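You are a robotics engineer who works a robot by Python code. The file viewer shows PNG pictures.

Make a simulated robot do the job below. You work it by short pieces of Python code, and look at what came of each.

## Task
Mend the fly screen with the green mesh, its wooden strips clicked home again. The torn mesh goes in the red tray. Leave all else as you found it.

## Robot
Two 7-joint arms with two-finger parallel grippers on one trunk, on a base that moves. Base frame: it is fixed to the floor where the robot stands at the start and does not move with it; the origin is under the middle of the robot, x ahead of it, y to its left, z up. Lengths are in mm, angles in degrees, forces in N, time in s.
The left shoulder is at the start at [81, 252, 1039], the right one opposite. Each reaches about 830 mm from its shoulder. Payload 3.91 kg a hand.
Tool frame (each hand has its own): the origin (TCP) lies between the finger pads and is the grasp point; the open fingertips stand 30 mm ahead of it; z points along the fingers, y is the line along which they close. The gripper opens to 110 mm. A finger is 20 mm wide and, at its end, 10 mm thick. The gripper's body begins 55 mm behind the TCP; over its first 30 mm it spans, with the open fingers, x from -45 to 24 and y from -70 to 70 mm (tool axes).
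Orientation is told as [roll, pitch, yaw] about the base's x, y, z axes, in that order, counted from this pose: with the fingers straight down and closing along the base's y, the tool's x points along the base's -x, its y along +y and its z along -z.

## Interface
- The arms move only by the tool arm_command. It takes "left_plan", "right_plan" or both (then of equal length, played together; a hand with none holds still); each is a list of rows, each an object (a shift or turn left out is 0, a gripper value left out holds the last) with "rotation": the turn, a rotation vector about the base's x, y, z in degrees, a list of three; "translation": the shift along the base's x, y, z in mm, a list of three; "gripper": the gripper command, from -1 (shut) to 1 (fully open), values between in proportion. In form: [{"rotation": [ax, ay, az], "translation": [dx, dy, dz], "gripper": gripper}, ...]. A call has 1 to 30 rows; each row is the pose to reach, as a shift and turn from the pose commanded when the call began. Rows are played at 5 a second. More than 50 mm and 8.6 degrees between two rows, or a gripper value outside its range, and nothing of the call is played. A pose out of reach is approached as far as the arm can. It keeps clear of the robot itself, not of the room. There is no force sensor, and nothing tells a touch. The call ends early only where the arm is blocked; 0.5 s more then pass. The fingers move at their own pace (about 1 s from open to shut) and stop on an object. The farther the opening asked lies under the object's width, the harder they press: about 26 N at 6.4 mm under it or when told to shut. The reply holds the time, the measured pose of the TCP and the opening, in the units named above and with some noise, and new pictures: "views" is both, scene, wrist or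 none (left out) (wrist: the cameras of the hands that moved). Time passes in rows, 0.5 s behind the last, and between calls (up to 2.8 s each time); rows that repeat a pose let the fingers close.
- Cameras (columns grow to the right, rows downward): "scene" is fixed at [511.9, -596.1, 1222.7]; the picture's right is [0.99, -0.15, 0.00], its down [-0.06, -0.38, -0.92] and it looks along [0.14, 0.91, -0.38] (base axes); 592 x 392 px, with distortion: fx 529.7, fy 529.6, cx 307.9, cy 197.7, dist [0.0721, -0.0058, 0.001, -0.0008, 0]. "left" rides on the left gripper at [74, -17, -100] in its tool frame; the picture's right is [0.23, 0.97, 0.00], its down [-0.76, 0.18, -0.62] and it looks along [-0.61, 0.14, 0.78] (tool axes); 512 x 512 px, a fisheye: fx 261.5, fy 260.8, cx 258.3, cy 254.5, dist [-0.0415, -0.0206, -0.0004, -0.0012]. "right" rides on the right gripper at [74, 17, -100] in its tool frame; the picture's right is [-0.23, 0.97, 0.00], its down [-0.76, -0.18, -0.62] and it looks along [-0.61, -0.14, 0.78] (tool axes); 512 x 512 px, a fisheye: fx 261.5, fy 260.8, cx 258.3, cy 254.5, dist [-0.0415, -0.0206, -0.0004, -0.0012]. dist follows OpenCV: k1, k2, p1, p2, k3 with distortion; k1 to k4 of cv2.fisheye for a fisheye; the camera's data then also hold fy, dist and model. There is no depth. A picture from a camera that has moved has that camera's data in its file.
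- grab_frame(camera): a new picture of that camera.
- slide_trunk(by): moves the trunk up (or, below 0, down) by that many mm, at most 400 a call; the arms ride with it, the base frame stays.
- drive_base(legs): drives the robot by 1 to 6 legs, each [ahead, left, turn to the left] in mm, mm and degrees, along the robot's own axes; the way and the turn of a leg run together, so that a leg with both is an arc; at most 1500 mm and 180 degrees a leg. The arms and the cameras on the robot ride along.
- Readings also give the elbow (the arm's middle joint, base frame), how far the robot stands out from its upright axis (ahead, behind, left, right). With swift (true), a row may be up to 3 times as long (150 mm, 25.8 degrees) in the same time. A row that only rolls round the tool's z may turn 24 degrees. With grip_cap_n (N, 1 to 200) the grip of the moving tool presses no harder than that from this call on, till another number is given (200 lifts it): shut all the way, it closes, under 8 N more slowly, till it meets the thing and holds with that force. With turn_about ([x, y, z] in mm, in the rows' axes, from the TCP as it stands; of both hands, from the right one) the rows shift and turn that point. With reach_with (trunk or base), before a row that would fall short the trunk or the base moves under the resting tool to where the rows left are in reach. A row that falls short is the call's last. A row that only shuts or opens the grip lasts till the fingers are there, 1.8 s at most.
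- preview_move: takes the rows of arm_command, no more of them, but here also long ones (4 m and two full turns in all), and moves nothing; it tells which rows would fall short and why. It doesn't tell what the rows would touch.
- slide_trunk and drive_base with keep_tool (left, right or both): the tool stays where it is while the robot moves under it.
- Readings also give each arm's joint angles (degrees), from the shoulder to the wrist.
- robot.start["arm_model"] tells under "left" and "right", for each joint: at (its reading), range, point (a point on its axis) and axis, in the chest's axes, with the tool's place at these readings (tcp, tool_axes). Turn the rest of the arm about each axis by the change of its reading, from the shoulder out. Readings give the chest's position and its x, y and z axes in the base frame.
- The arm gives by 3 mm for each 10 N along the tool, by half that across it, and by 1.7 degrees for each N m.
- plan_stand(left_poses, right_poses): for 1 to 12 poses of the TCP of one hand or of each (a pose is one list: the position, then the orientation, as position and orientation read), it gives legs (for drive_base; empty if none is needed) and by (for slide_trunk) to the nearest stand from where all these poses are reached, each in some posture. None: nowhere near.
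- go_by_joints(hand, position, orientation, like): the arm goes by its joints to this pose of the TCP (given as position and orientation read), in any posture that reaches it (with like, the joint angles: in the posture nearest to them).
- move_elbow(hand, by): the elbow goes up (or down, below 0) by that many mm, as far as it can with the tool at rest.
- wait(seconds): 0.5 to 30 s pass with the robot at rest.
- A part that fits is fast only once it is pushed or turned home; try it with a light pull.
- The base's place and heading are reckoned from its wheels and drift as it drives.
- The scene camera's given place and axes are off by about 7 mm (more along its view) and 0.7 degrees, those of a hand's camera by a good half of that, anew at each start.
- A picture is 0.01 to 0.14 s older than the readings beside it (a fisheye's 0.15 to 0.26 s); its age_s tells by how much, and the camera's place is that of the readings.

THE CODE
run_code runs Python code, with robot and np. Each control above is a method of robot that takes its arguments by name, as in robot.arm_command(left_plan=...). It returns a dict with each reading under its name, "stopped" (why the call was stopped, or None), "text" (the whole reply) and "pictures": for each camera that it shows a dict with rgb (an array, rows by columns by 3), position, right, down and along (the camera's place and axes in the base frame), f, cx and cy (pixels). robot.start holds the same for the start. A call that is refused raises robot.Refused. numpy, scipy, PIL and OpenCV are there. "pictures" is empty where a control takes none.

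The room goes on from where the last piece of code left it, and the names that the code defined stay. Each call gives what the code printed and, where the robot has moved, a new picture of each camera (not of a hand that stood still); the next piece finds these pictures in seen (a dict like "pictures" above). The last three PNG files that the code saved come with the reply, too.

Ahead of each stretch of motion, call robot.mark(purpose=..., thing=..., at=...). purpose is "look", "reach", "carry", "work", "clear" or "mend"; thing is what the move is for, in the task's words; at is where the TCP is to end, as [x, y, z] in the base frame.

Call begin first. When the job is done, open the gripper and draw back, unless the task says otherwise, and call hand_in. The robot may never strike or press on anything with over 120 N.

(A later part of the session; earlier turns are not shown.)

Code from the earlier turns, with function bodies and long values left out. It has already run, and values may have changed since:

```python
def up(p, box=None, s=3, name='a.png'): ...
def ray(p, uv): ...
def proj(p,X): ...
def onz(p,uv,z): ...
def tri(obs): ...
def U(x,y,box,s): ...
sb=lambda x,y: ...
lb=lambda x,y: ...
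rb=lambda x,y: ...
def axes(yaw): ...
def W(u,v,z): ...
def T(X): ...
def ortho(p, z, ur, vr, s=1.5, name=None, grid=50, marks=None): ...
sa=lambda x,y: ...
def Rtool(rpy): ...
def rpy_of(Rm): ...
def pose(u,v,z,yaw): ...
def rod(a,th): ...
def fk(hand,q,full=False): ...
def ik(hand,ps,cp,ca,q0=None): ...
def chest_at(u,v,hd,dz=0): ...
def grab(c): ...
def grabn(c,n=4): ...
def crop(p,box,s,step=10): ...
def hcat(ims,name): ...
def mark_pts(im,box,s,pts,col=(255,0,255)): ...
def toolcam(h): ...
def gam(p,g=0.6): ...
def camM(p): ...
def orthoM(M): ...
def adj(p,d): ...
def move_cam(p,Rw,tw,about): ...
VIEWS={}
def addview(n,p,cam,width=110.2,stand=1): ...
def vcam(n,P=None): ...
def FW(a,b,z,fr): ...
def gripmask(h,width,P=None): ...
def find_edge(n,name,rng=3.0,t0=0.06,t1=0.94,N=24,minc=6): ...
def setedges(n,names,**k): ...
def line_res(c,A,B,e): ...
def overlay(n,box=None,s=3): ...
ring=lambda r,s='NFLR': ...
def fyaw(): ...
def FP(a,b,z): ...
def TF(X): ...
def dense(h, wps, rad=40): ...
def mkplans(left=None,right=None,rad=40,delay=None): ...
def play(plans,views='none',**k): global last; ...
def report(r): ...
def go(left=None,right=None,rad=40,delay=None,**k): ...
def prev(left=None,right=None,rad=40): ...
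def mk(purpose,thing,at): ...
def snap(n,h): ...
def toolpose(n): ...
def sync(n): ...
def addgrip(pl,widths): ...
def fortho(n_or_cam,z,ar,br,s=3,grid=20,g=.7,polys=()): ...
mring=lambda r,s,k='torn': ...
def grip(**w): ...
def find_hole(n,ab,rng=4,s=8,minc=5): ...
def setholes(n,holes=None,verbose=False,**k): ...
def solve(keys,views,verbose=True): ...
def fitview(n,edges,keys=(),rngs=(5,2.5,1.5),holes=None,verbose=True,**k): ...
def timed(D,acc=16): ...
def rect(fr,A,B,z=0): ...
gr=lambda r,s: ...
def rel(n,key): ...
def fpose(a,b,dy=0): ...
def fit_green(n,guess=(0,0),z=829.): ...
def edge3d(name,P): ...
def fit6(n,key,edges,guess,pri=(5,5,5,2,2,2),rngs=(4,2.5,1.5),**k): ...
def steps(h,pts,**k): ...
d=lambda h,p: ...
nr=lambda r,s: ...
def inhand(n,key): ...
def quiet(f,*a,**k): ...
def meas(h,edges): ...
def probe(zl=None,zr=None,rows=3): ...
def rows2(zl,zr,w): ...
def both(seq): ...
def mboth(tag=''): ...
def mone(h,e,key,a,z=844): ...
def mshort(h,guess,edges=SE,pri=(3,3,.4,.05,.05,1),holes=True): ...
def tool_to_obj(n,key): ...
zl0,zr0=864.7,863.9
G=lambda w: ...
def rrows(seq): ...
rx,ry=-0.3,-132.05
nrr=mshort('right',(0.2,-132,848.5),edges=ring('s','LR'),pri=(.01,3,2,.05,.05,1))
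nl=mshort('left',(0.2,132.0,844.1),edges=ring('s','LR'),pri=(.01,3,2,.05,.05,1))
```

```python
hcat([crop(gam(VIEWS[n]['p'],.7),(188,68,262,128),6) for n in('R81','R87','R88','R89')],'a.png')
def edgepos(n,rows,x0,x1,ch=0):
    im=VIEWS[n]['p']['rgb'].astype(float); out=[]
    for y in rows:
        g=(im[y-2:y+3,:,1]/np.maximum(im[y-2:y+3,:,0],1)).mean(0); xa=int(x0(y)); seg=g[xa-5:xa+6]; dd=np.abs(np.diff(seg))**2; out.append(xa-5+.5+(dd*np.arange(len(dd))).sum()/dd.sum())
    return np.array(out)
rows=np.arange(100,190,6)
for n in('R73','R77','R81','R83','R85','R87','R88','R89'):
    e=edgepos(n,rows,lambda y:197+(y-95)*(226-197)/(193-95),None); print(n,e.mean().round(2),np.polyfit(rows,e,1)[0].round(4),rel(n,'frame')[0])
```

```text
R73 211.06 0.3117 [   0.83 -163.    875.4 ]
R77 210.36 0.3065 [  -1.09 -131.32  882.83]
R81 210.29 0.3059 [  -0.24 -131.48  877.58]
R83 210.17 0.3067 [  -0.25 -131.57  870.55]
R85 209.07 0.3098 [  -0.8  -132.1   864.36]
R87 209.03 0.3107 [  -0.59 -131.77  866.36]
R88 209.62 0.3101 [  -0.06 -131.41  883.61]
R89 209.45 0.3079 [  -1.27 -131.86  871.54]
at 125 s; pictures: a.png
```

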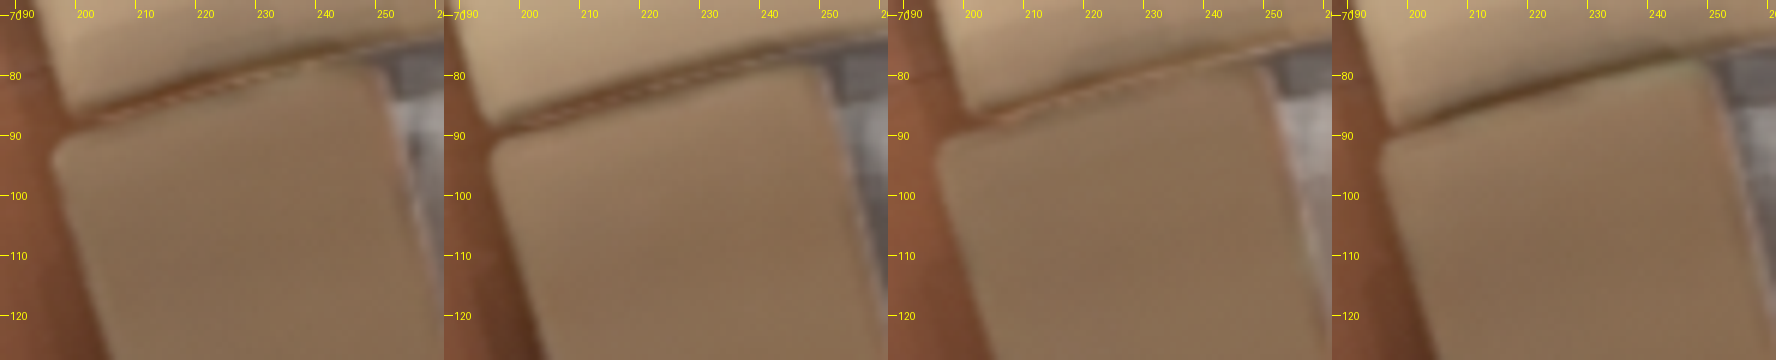

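```python
mk('work','right short wooden strip',FP(-0.5,-132.0,864.5))
rx,ry=0.3,-132.0
r=rrows([(867,0),(862,0),(857,0),(853.3,0),(853.3,0),(853.3,0)])
nrr=mshort('right',(0.2,-132,844.1),edges=ring('s','LR'),pri=(.01,3,2,.05,.05,1))
e=edgepos(nrr,rows,lambda y:197+(y-95)*(226-197)/(193-95),None); print(e.mean())
hcat([fortho('R85',844.1,(-92,-66),(-152,-112),s=22,grid=2),fortho(nrr,844.1,(-92,-66),(-152,-112),s=22,grid=2)],'a.png')
```

```text
t 126.7 stopped None chest [357.1, -148.4, 1051.5]
  left cmd(frame) [ -0.9 130.9 864.7] read-cmd [-2.2  0.2  0.2] rot [ 0.  -0.1  0.2] w 37.6 q [118, 54, -81, 125, 90, -96, 70] elb [-133.  411. 1024.]
  right cmd(frame) [   0.3 -132.   853.3] read-cmd [-0.9 -0.4  8.6] rot [ 0.3 -0.2 -0. ] w 24.8 q [125, 21, -90, 112, -88, 90, -90] elb [ -28. -439. 1051.]
R91 miR+0.1/0.2 miN-0.1/0.3 mbL-0.1/0.2 soN-0.1/0.2 soF-0.0/0.1 siN+0.2/0.1 siF-0.0/0.0 sL+0.0/0.2 sR+0.0/0.1
sright [   0.2  -132.01  844.79   -0.     -0.     -0.04] +- [0.01 0.18 0.65 0.05 0.05 0.15]
R91 tool (array([  -0.69, -132.  ,  863.04]), array([ 0.1 , -0.54, -0.14]))
R91 sright in hand [  0.71  -0.04 -18.26] [-0.1   0.54  0.1 ]
208.58065034975735
at 127 s; pictures: scene, right, a.png
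```

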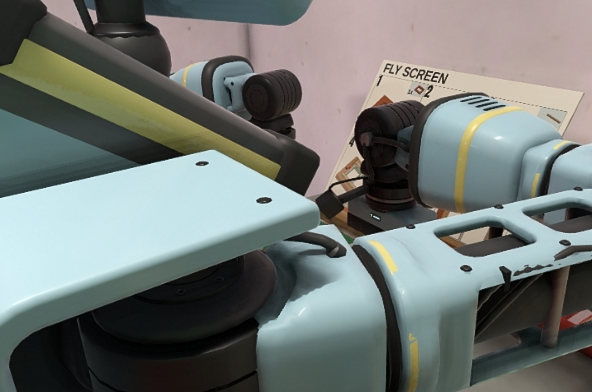

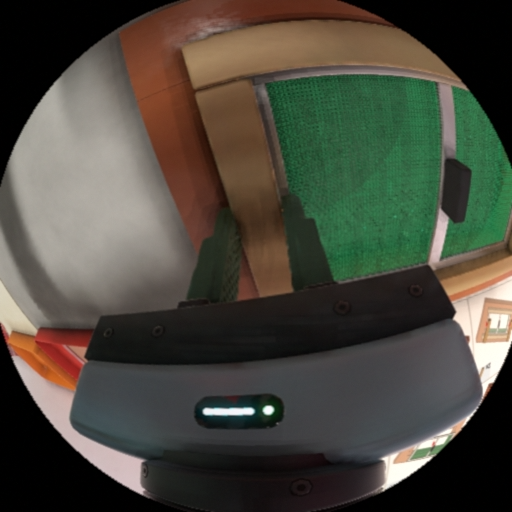

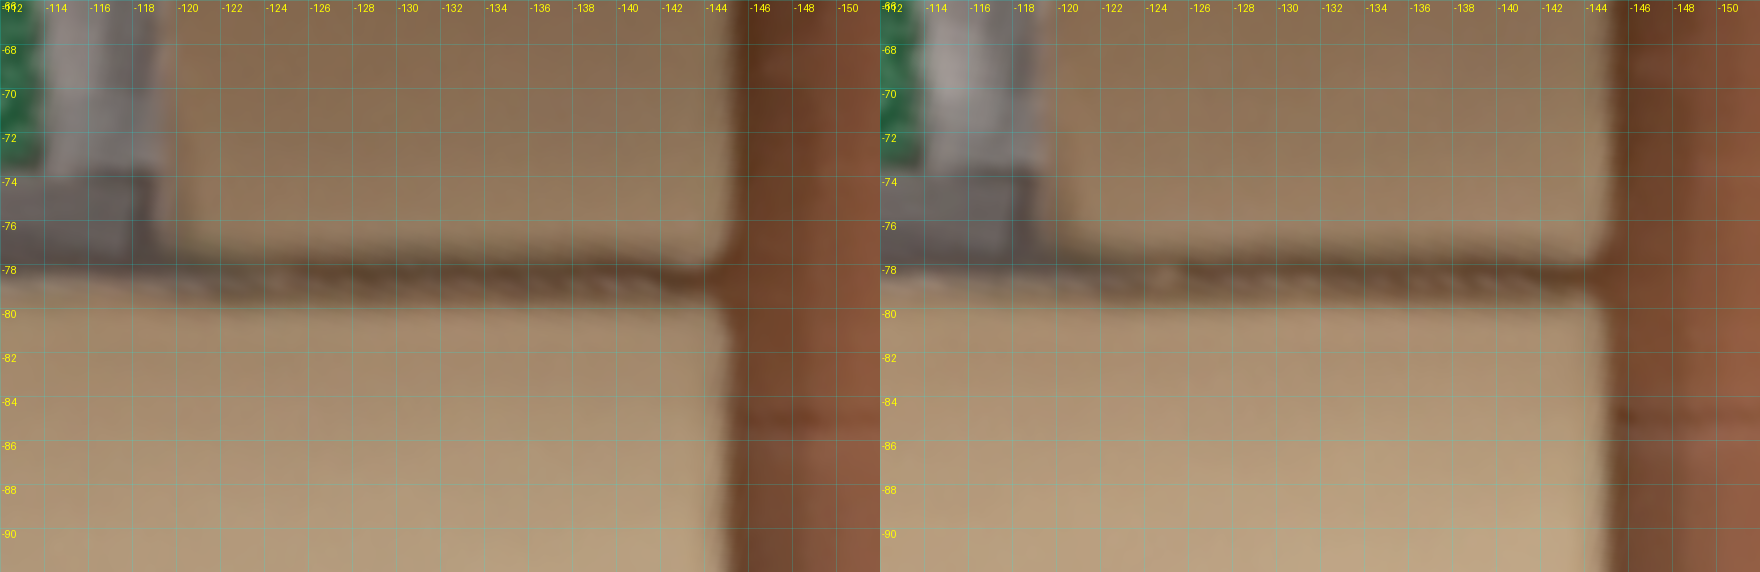

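```python
zr0=862.5; rx,ry=0.0,-132.2
r=rrows([(zr0+dz,0) for dz in (-6,-3,-1,.6,1.8,1.8,1.8,0)])
nrr=mshort('right',(0.2,-132,844.1),edges=ring('s','LR'),pri=(.01,3,2,.05,.05,1))
e=edgepos(nrr,rows,lambda y:197+(y-95)*(226-197)/(193-95),None); print(e.mean())
hcat([fortho('R91',844.1,(-92,-66),(-152,-112),s=22,grid=2),fortho(nrr,844.1,(-92,-66),(-152,-112),s=22,grid=2)],'a.png')
```

```text
t 128.7 stopped None chest [358.7, -148.0, 1051.9]
  left cmd(frame) [ -0.9 130.9 864.7] read-cmd [-1.3  1.2 -0.9] rot [-0.  -0.   0.2] w 37.6 q [118, 54, -81, 125, 90, -96, 70] elb [-133.  411. 1024.]
  right cmd(frame) [   0.  -132.2  862.5] read-cmd [-0.6 -0.1 -0.6] rot [ 0.2 -0.2  0.1] w 24.8 q [125, 21, -90, 112, -88, 90, -90] elb [ -28. -439. 1051.]
R92 miR-0.0/0.2 miN-0.1/0.3 mbL+0.0/0.2 soN-0.0/0.4 soF+0.0/0.0 siN+0.2/0.1 siF-0.0/0.0 sL+0.0/0.2 sR+0.0/0.1
sright [   0.2  -131.83  845.27   -0.      0.      0.06] +- [0.01 0.18 0.64 0.05 0.05 0.16]
R92 tool (array([  -0.63, -131.95,  862.5 ]), array([ 0.04, -0.39, -0.16]))
R92 sright in hand [  0.71   0.11 -17.24] [-0.04  0.39  0.21]
208.20711026190267
at 129 s; pictures: scene, a.png
```

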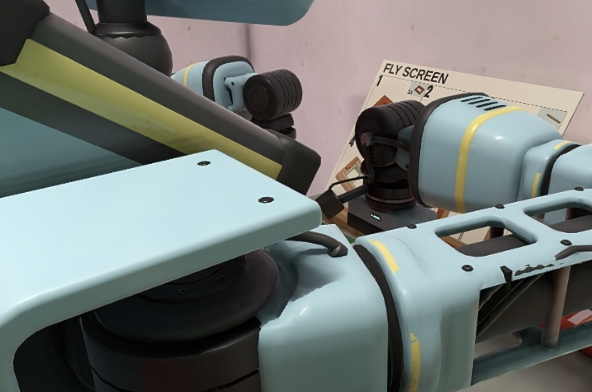

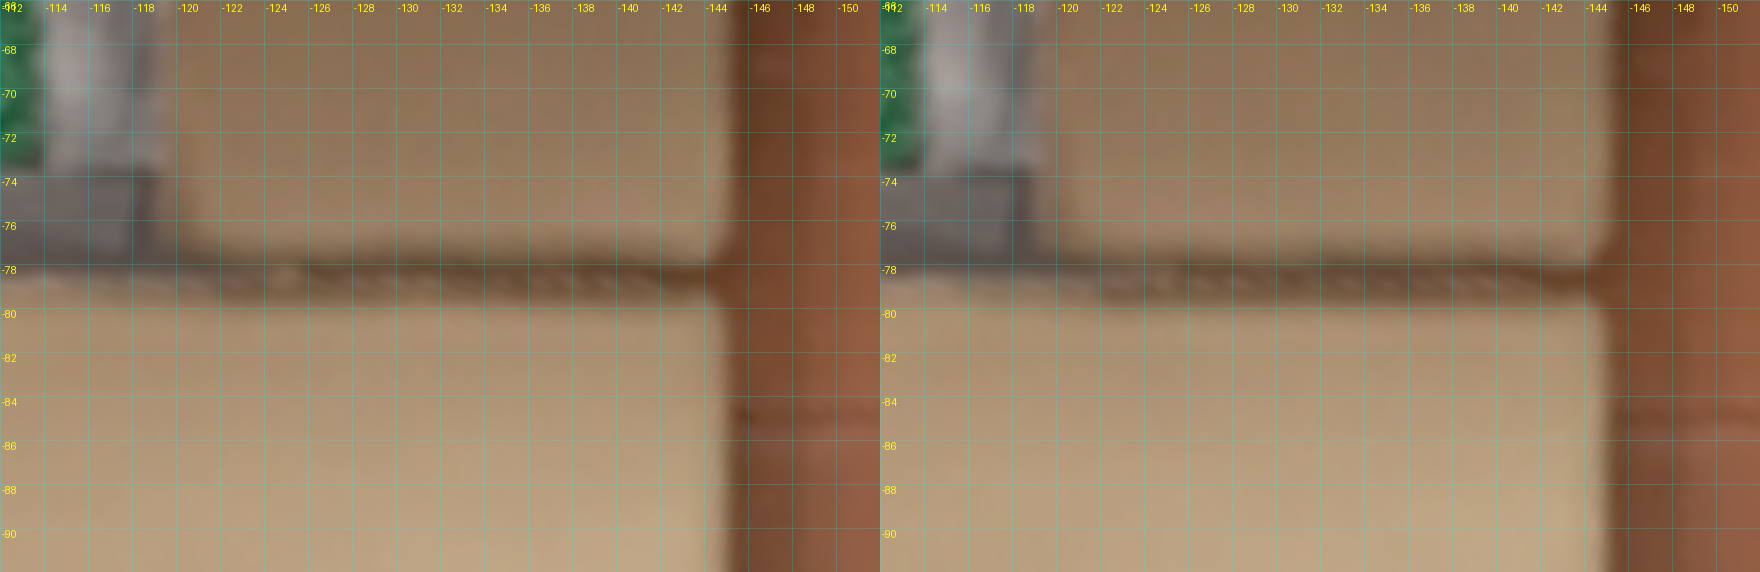

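```python
for al,zl in((-50,950),(-70,950),(-40,960),(-70,935)):
    pl=mkplans(left=[(FP(-1,131.5,895),None,38),(FP(al,165,zl),None,110)],right=[(FP(0,-132,895),None,38),(FP(al,-165,zl),None,110)],rad=20)
    r=robot.preview_move(**pl); print(al,zl,len(pl['left_plan']),r['text'][:400])
```

```text
-50 950 8 every row is in reach
-70 950 8 every row is in reach
-40 960 8 every row is in reach
-70 935 8 every row is in reach
at 129 s; pictures: scene
```

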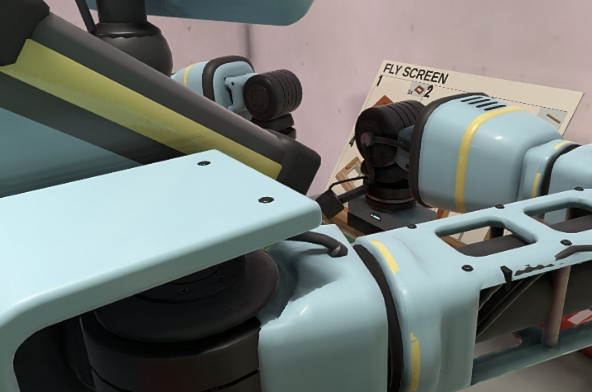

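```python
mk('clear','short wooden strips',FP(-55,-160,955))
grip(right=38)
r=go(left=[(FP(-1,131.3,897),None,38,25),(FP(-55,160,955),None,110)],right=[(FP(0,-132.1,897),None,38,25),(FP(-55,-160,955),None,110)],rad=15)
nl,nrr='LF','RF'
snap(nl,'left'); snap(nrr,'right')
hcat([crop(gam(VIEWS[n]['p'],.8),(0,0,512,512),2,50) for n in(nl,nrr)],'a.png')
```

```text
t 129.2 stopped None chest [358.6, -148.0, 1051.9]
  left cmd(frame) [ -0.9 130.9 864.7] read-cmd [-1.4  1.2 -1. ] rot [-0.  -0.   0.2] w 37.6 q [118, 54, -81, 125, 90, -96, 70] elb [-133.  411. 1024.]
  right cmd(frame) [   0.  -132.2  862.5] read-cmd [-0.   0.3  1.9] rot [-0.3 -0.3  0.5] w 37.7 q [126, 21, -90, 111, -88, 90, -90] elb [ -25. -436. 1051.]
t 131.1 stopped None chest [358.6, -148.0, 1051.9]
  left cmd(frame) [-55. 160. 955.] read-cmd [-1.1  1.2 -0.4] rot [-0.2 -0.  -0. ] w 109.2 q [127, 62, -72, 133, 106, -104, 73] elb [-168.  436. 1062.]
  right cmd(frame) [ -55. -160.  955.] read-cmd [-0.8 -0.6  1.1] rot [0.1 0.  0.5] w 108.8 q [134, 26, -80, 122, -75, 97, -83] elb [ -41. -463. 1102.]
at 131 s; pictures: scene, right, left
```

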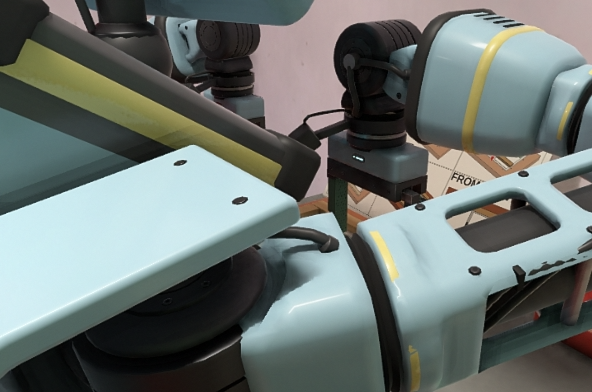

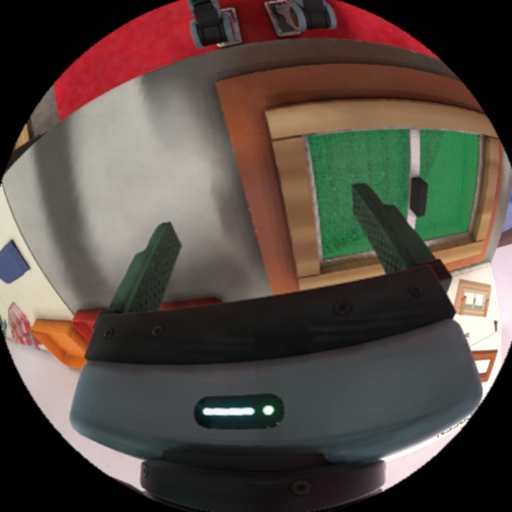

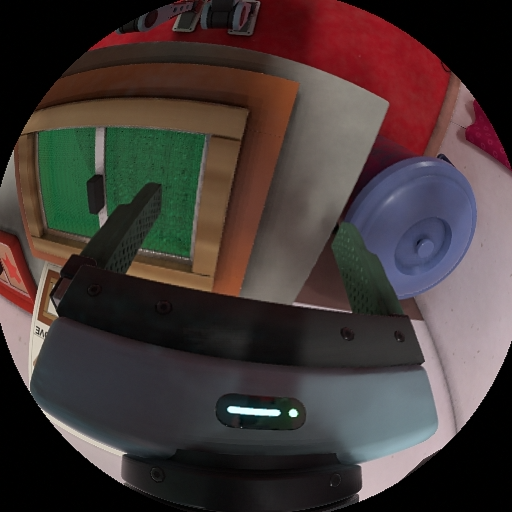

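```python
snap('LF','left'); snap('RF','right')
quiet(fitview,'LF',[('mi','L','new'),('mi','N','new'),('mi','R','new'),('mb','R','new'),('so','N'),('so','F'),('si','N'),('si','F'),('so','L'),('si','L'),('ft','N'),('ft','L')],verbose=False)
quiet(fitview,'RF',[('mi','R','new'),('mi','N','new'),('mi','L','new'),('mb','L','new'),('so','N'),('so','F'),('si','N'),('si','F'),('so','R'),('si','R'),('ft','N'),('ft','R')],verbose=False)
solve([],['LF','RF'],True)
poly=[[(-105,-145),(-105,145),(105,145),(105,-145)],[(-79,-119),(-79,119),(79,119),(79,-119)]]
hcat([fortho(n,844.1,(-150,150),(-195,195),s=2.5,grid=50,polys=poly) for n in('LF','RF')],'a.png')
hcat([crop(gam(VIEWS['LF']['p'],.7),(0,60,300,330),4,50),crop(gam(VIEWS['LF']['p'],.7),(0,210,70,330),8,50)],'b.png')
crop(gam(VIEWS['RF']['p'],.7),(200,50,512,320),5,50).save('c.png')
```

```text
LF miL-0.1/0.2 miN+0.2/0.4 miR-1.3/0.9 mbR-0.1/0.1 soN-1.3/0.6 siN+1.2/0.5 siF+0.1/0.1 soL-0.1/0.2 siL+0.0/0.5 ftN-0.3/0.1 ftL+0.2/0.1
RF miR-0.4/0.2 miN-0.0/0.3 miL+0.5/0.1 mbL-0.2/0.7 soN-0.1/0.3 siN+0.9/0.5 soR+0.3/0.3 siR-0.0/0.5 ftN-0.4/0.2 ftR+0.1/0.1
at 131 s; pictures: a.png, b.png, c.png
```

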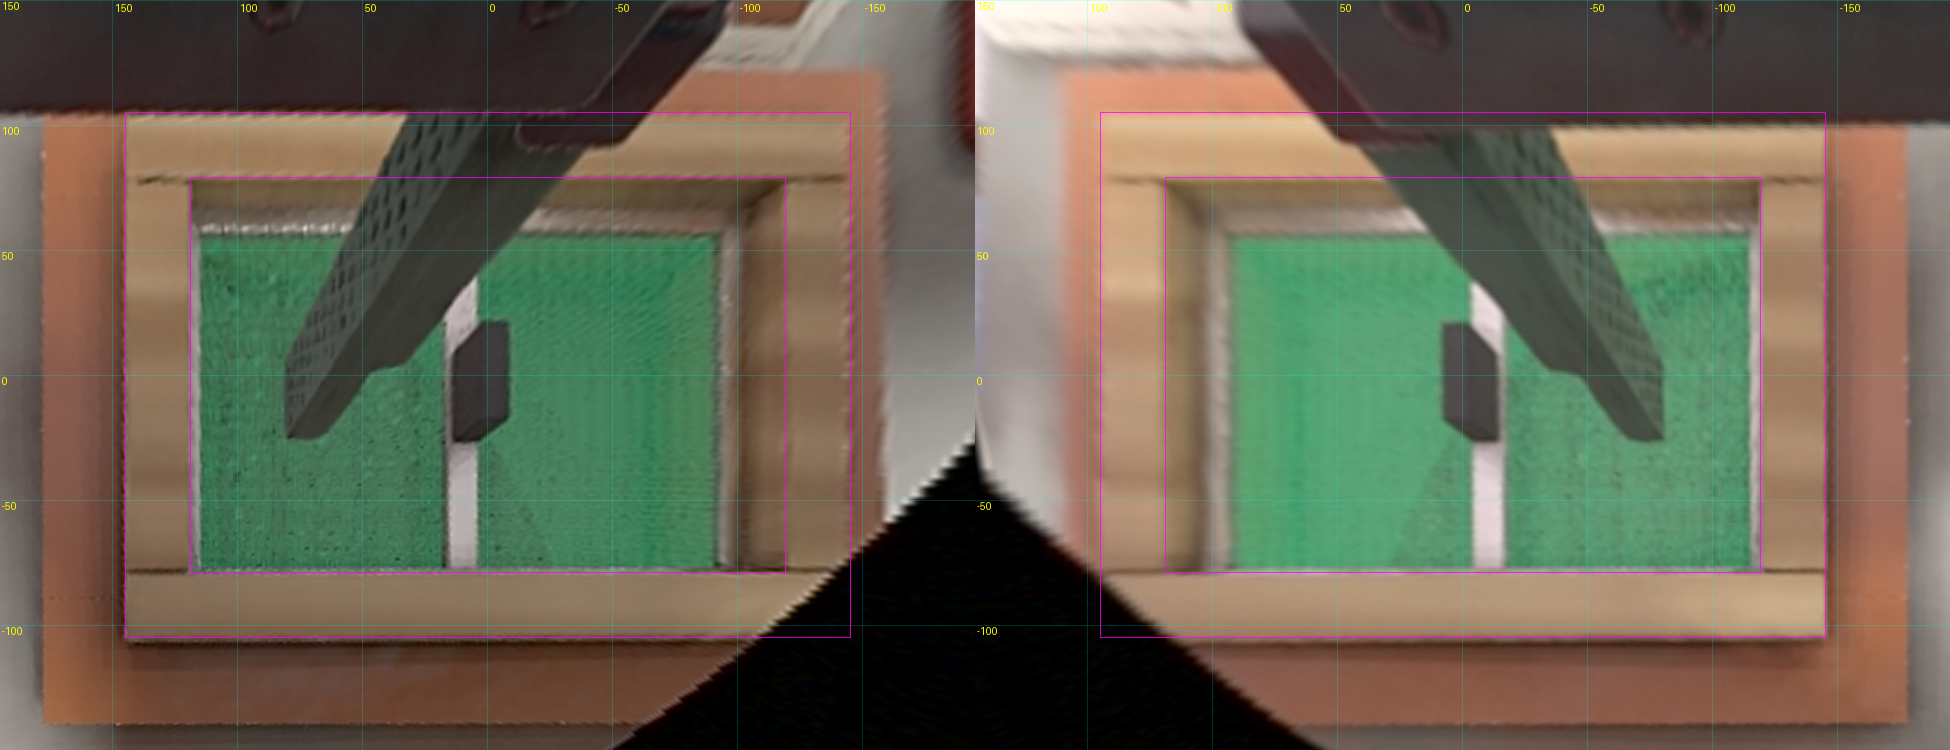

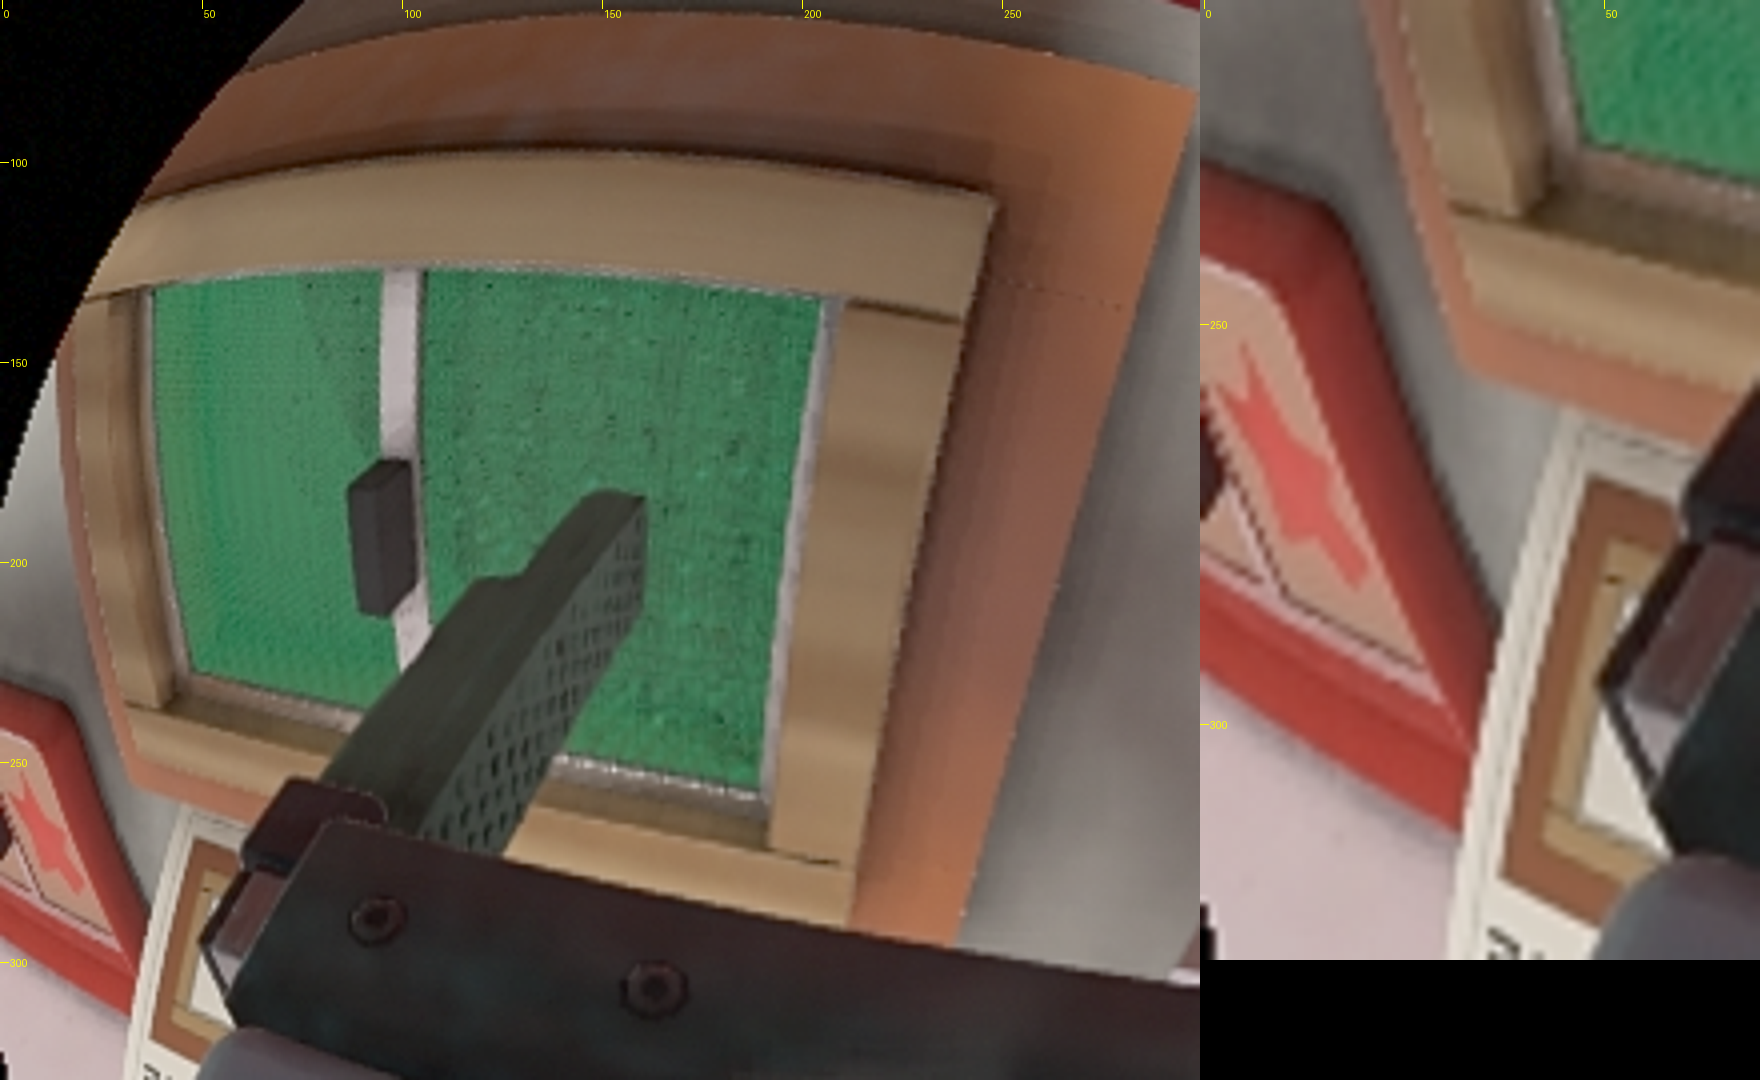

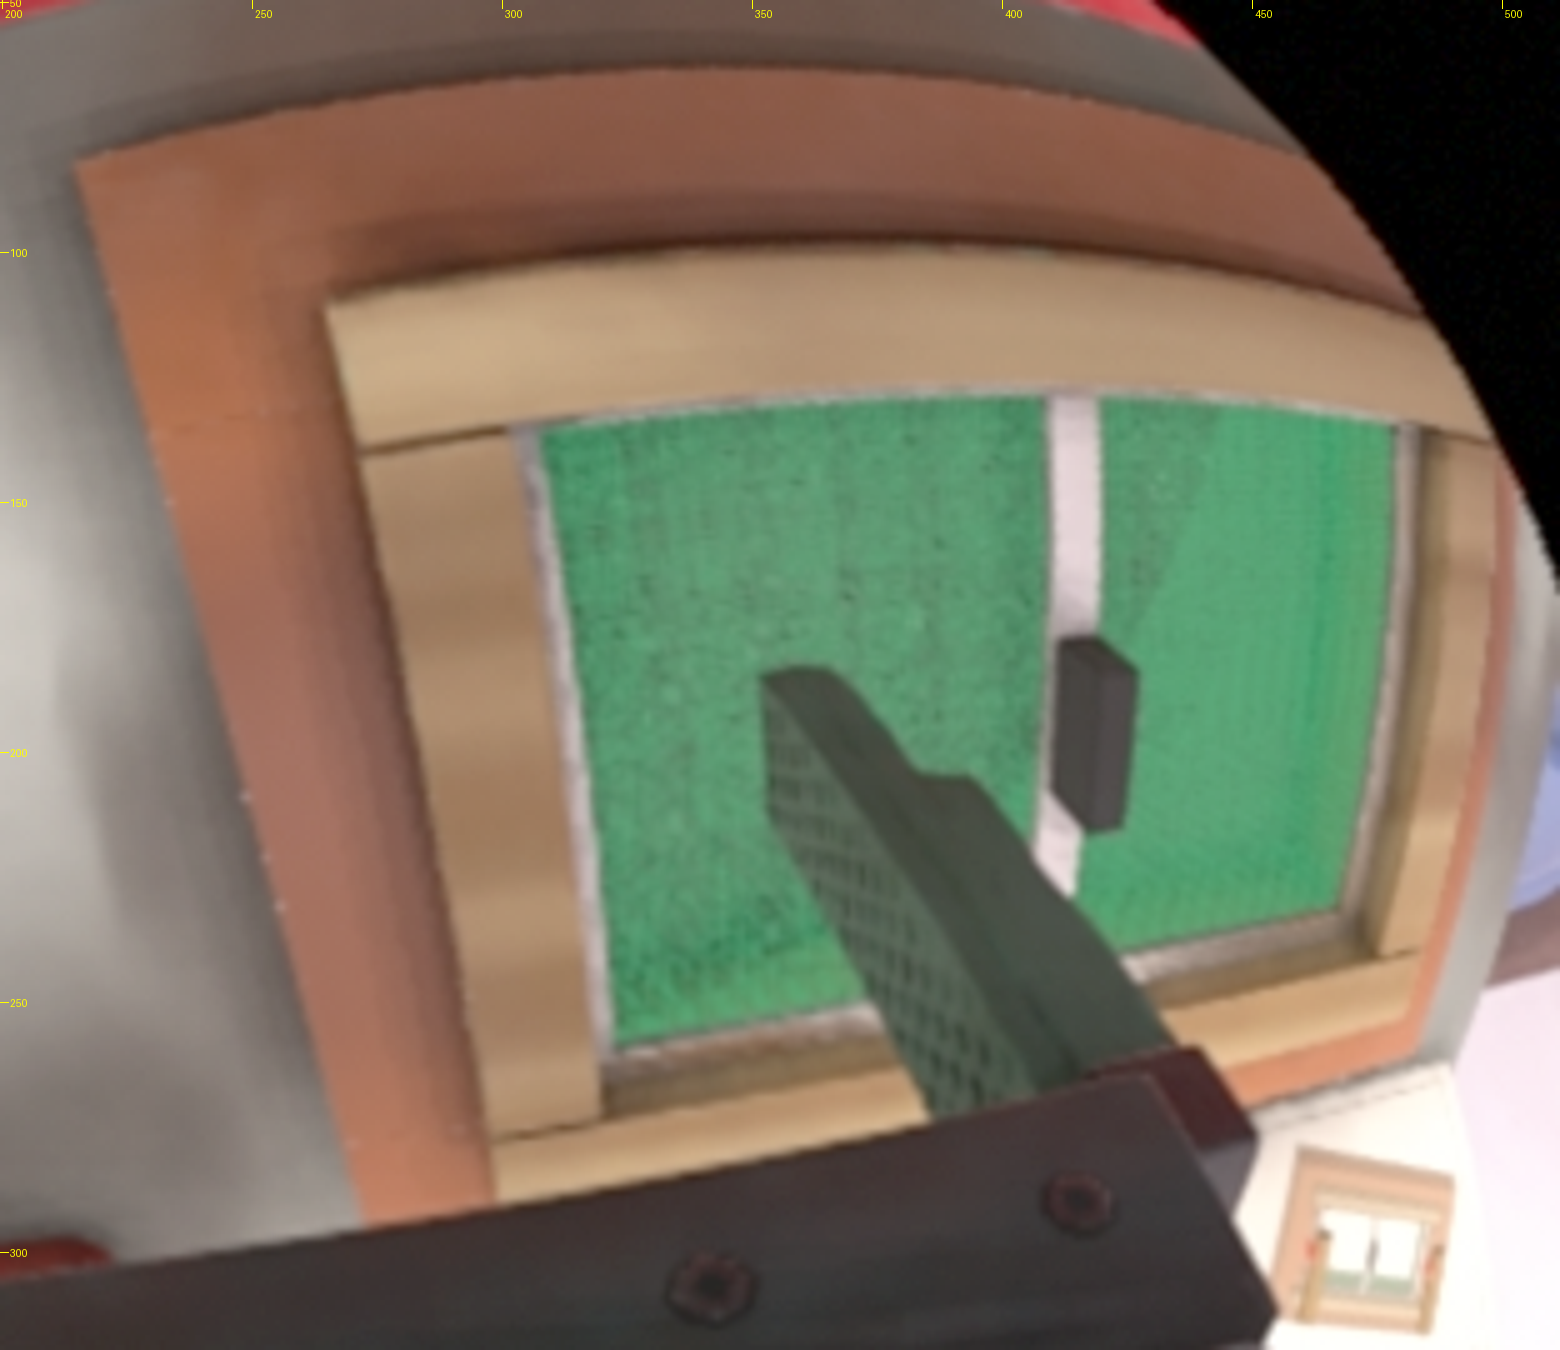

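Request:
hand_in()

```text
Handed in.
```

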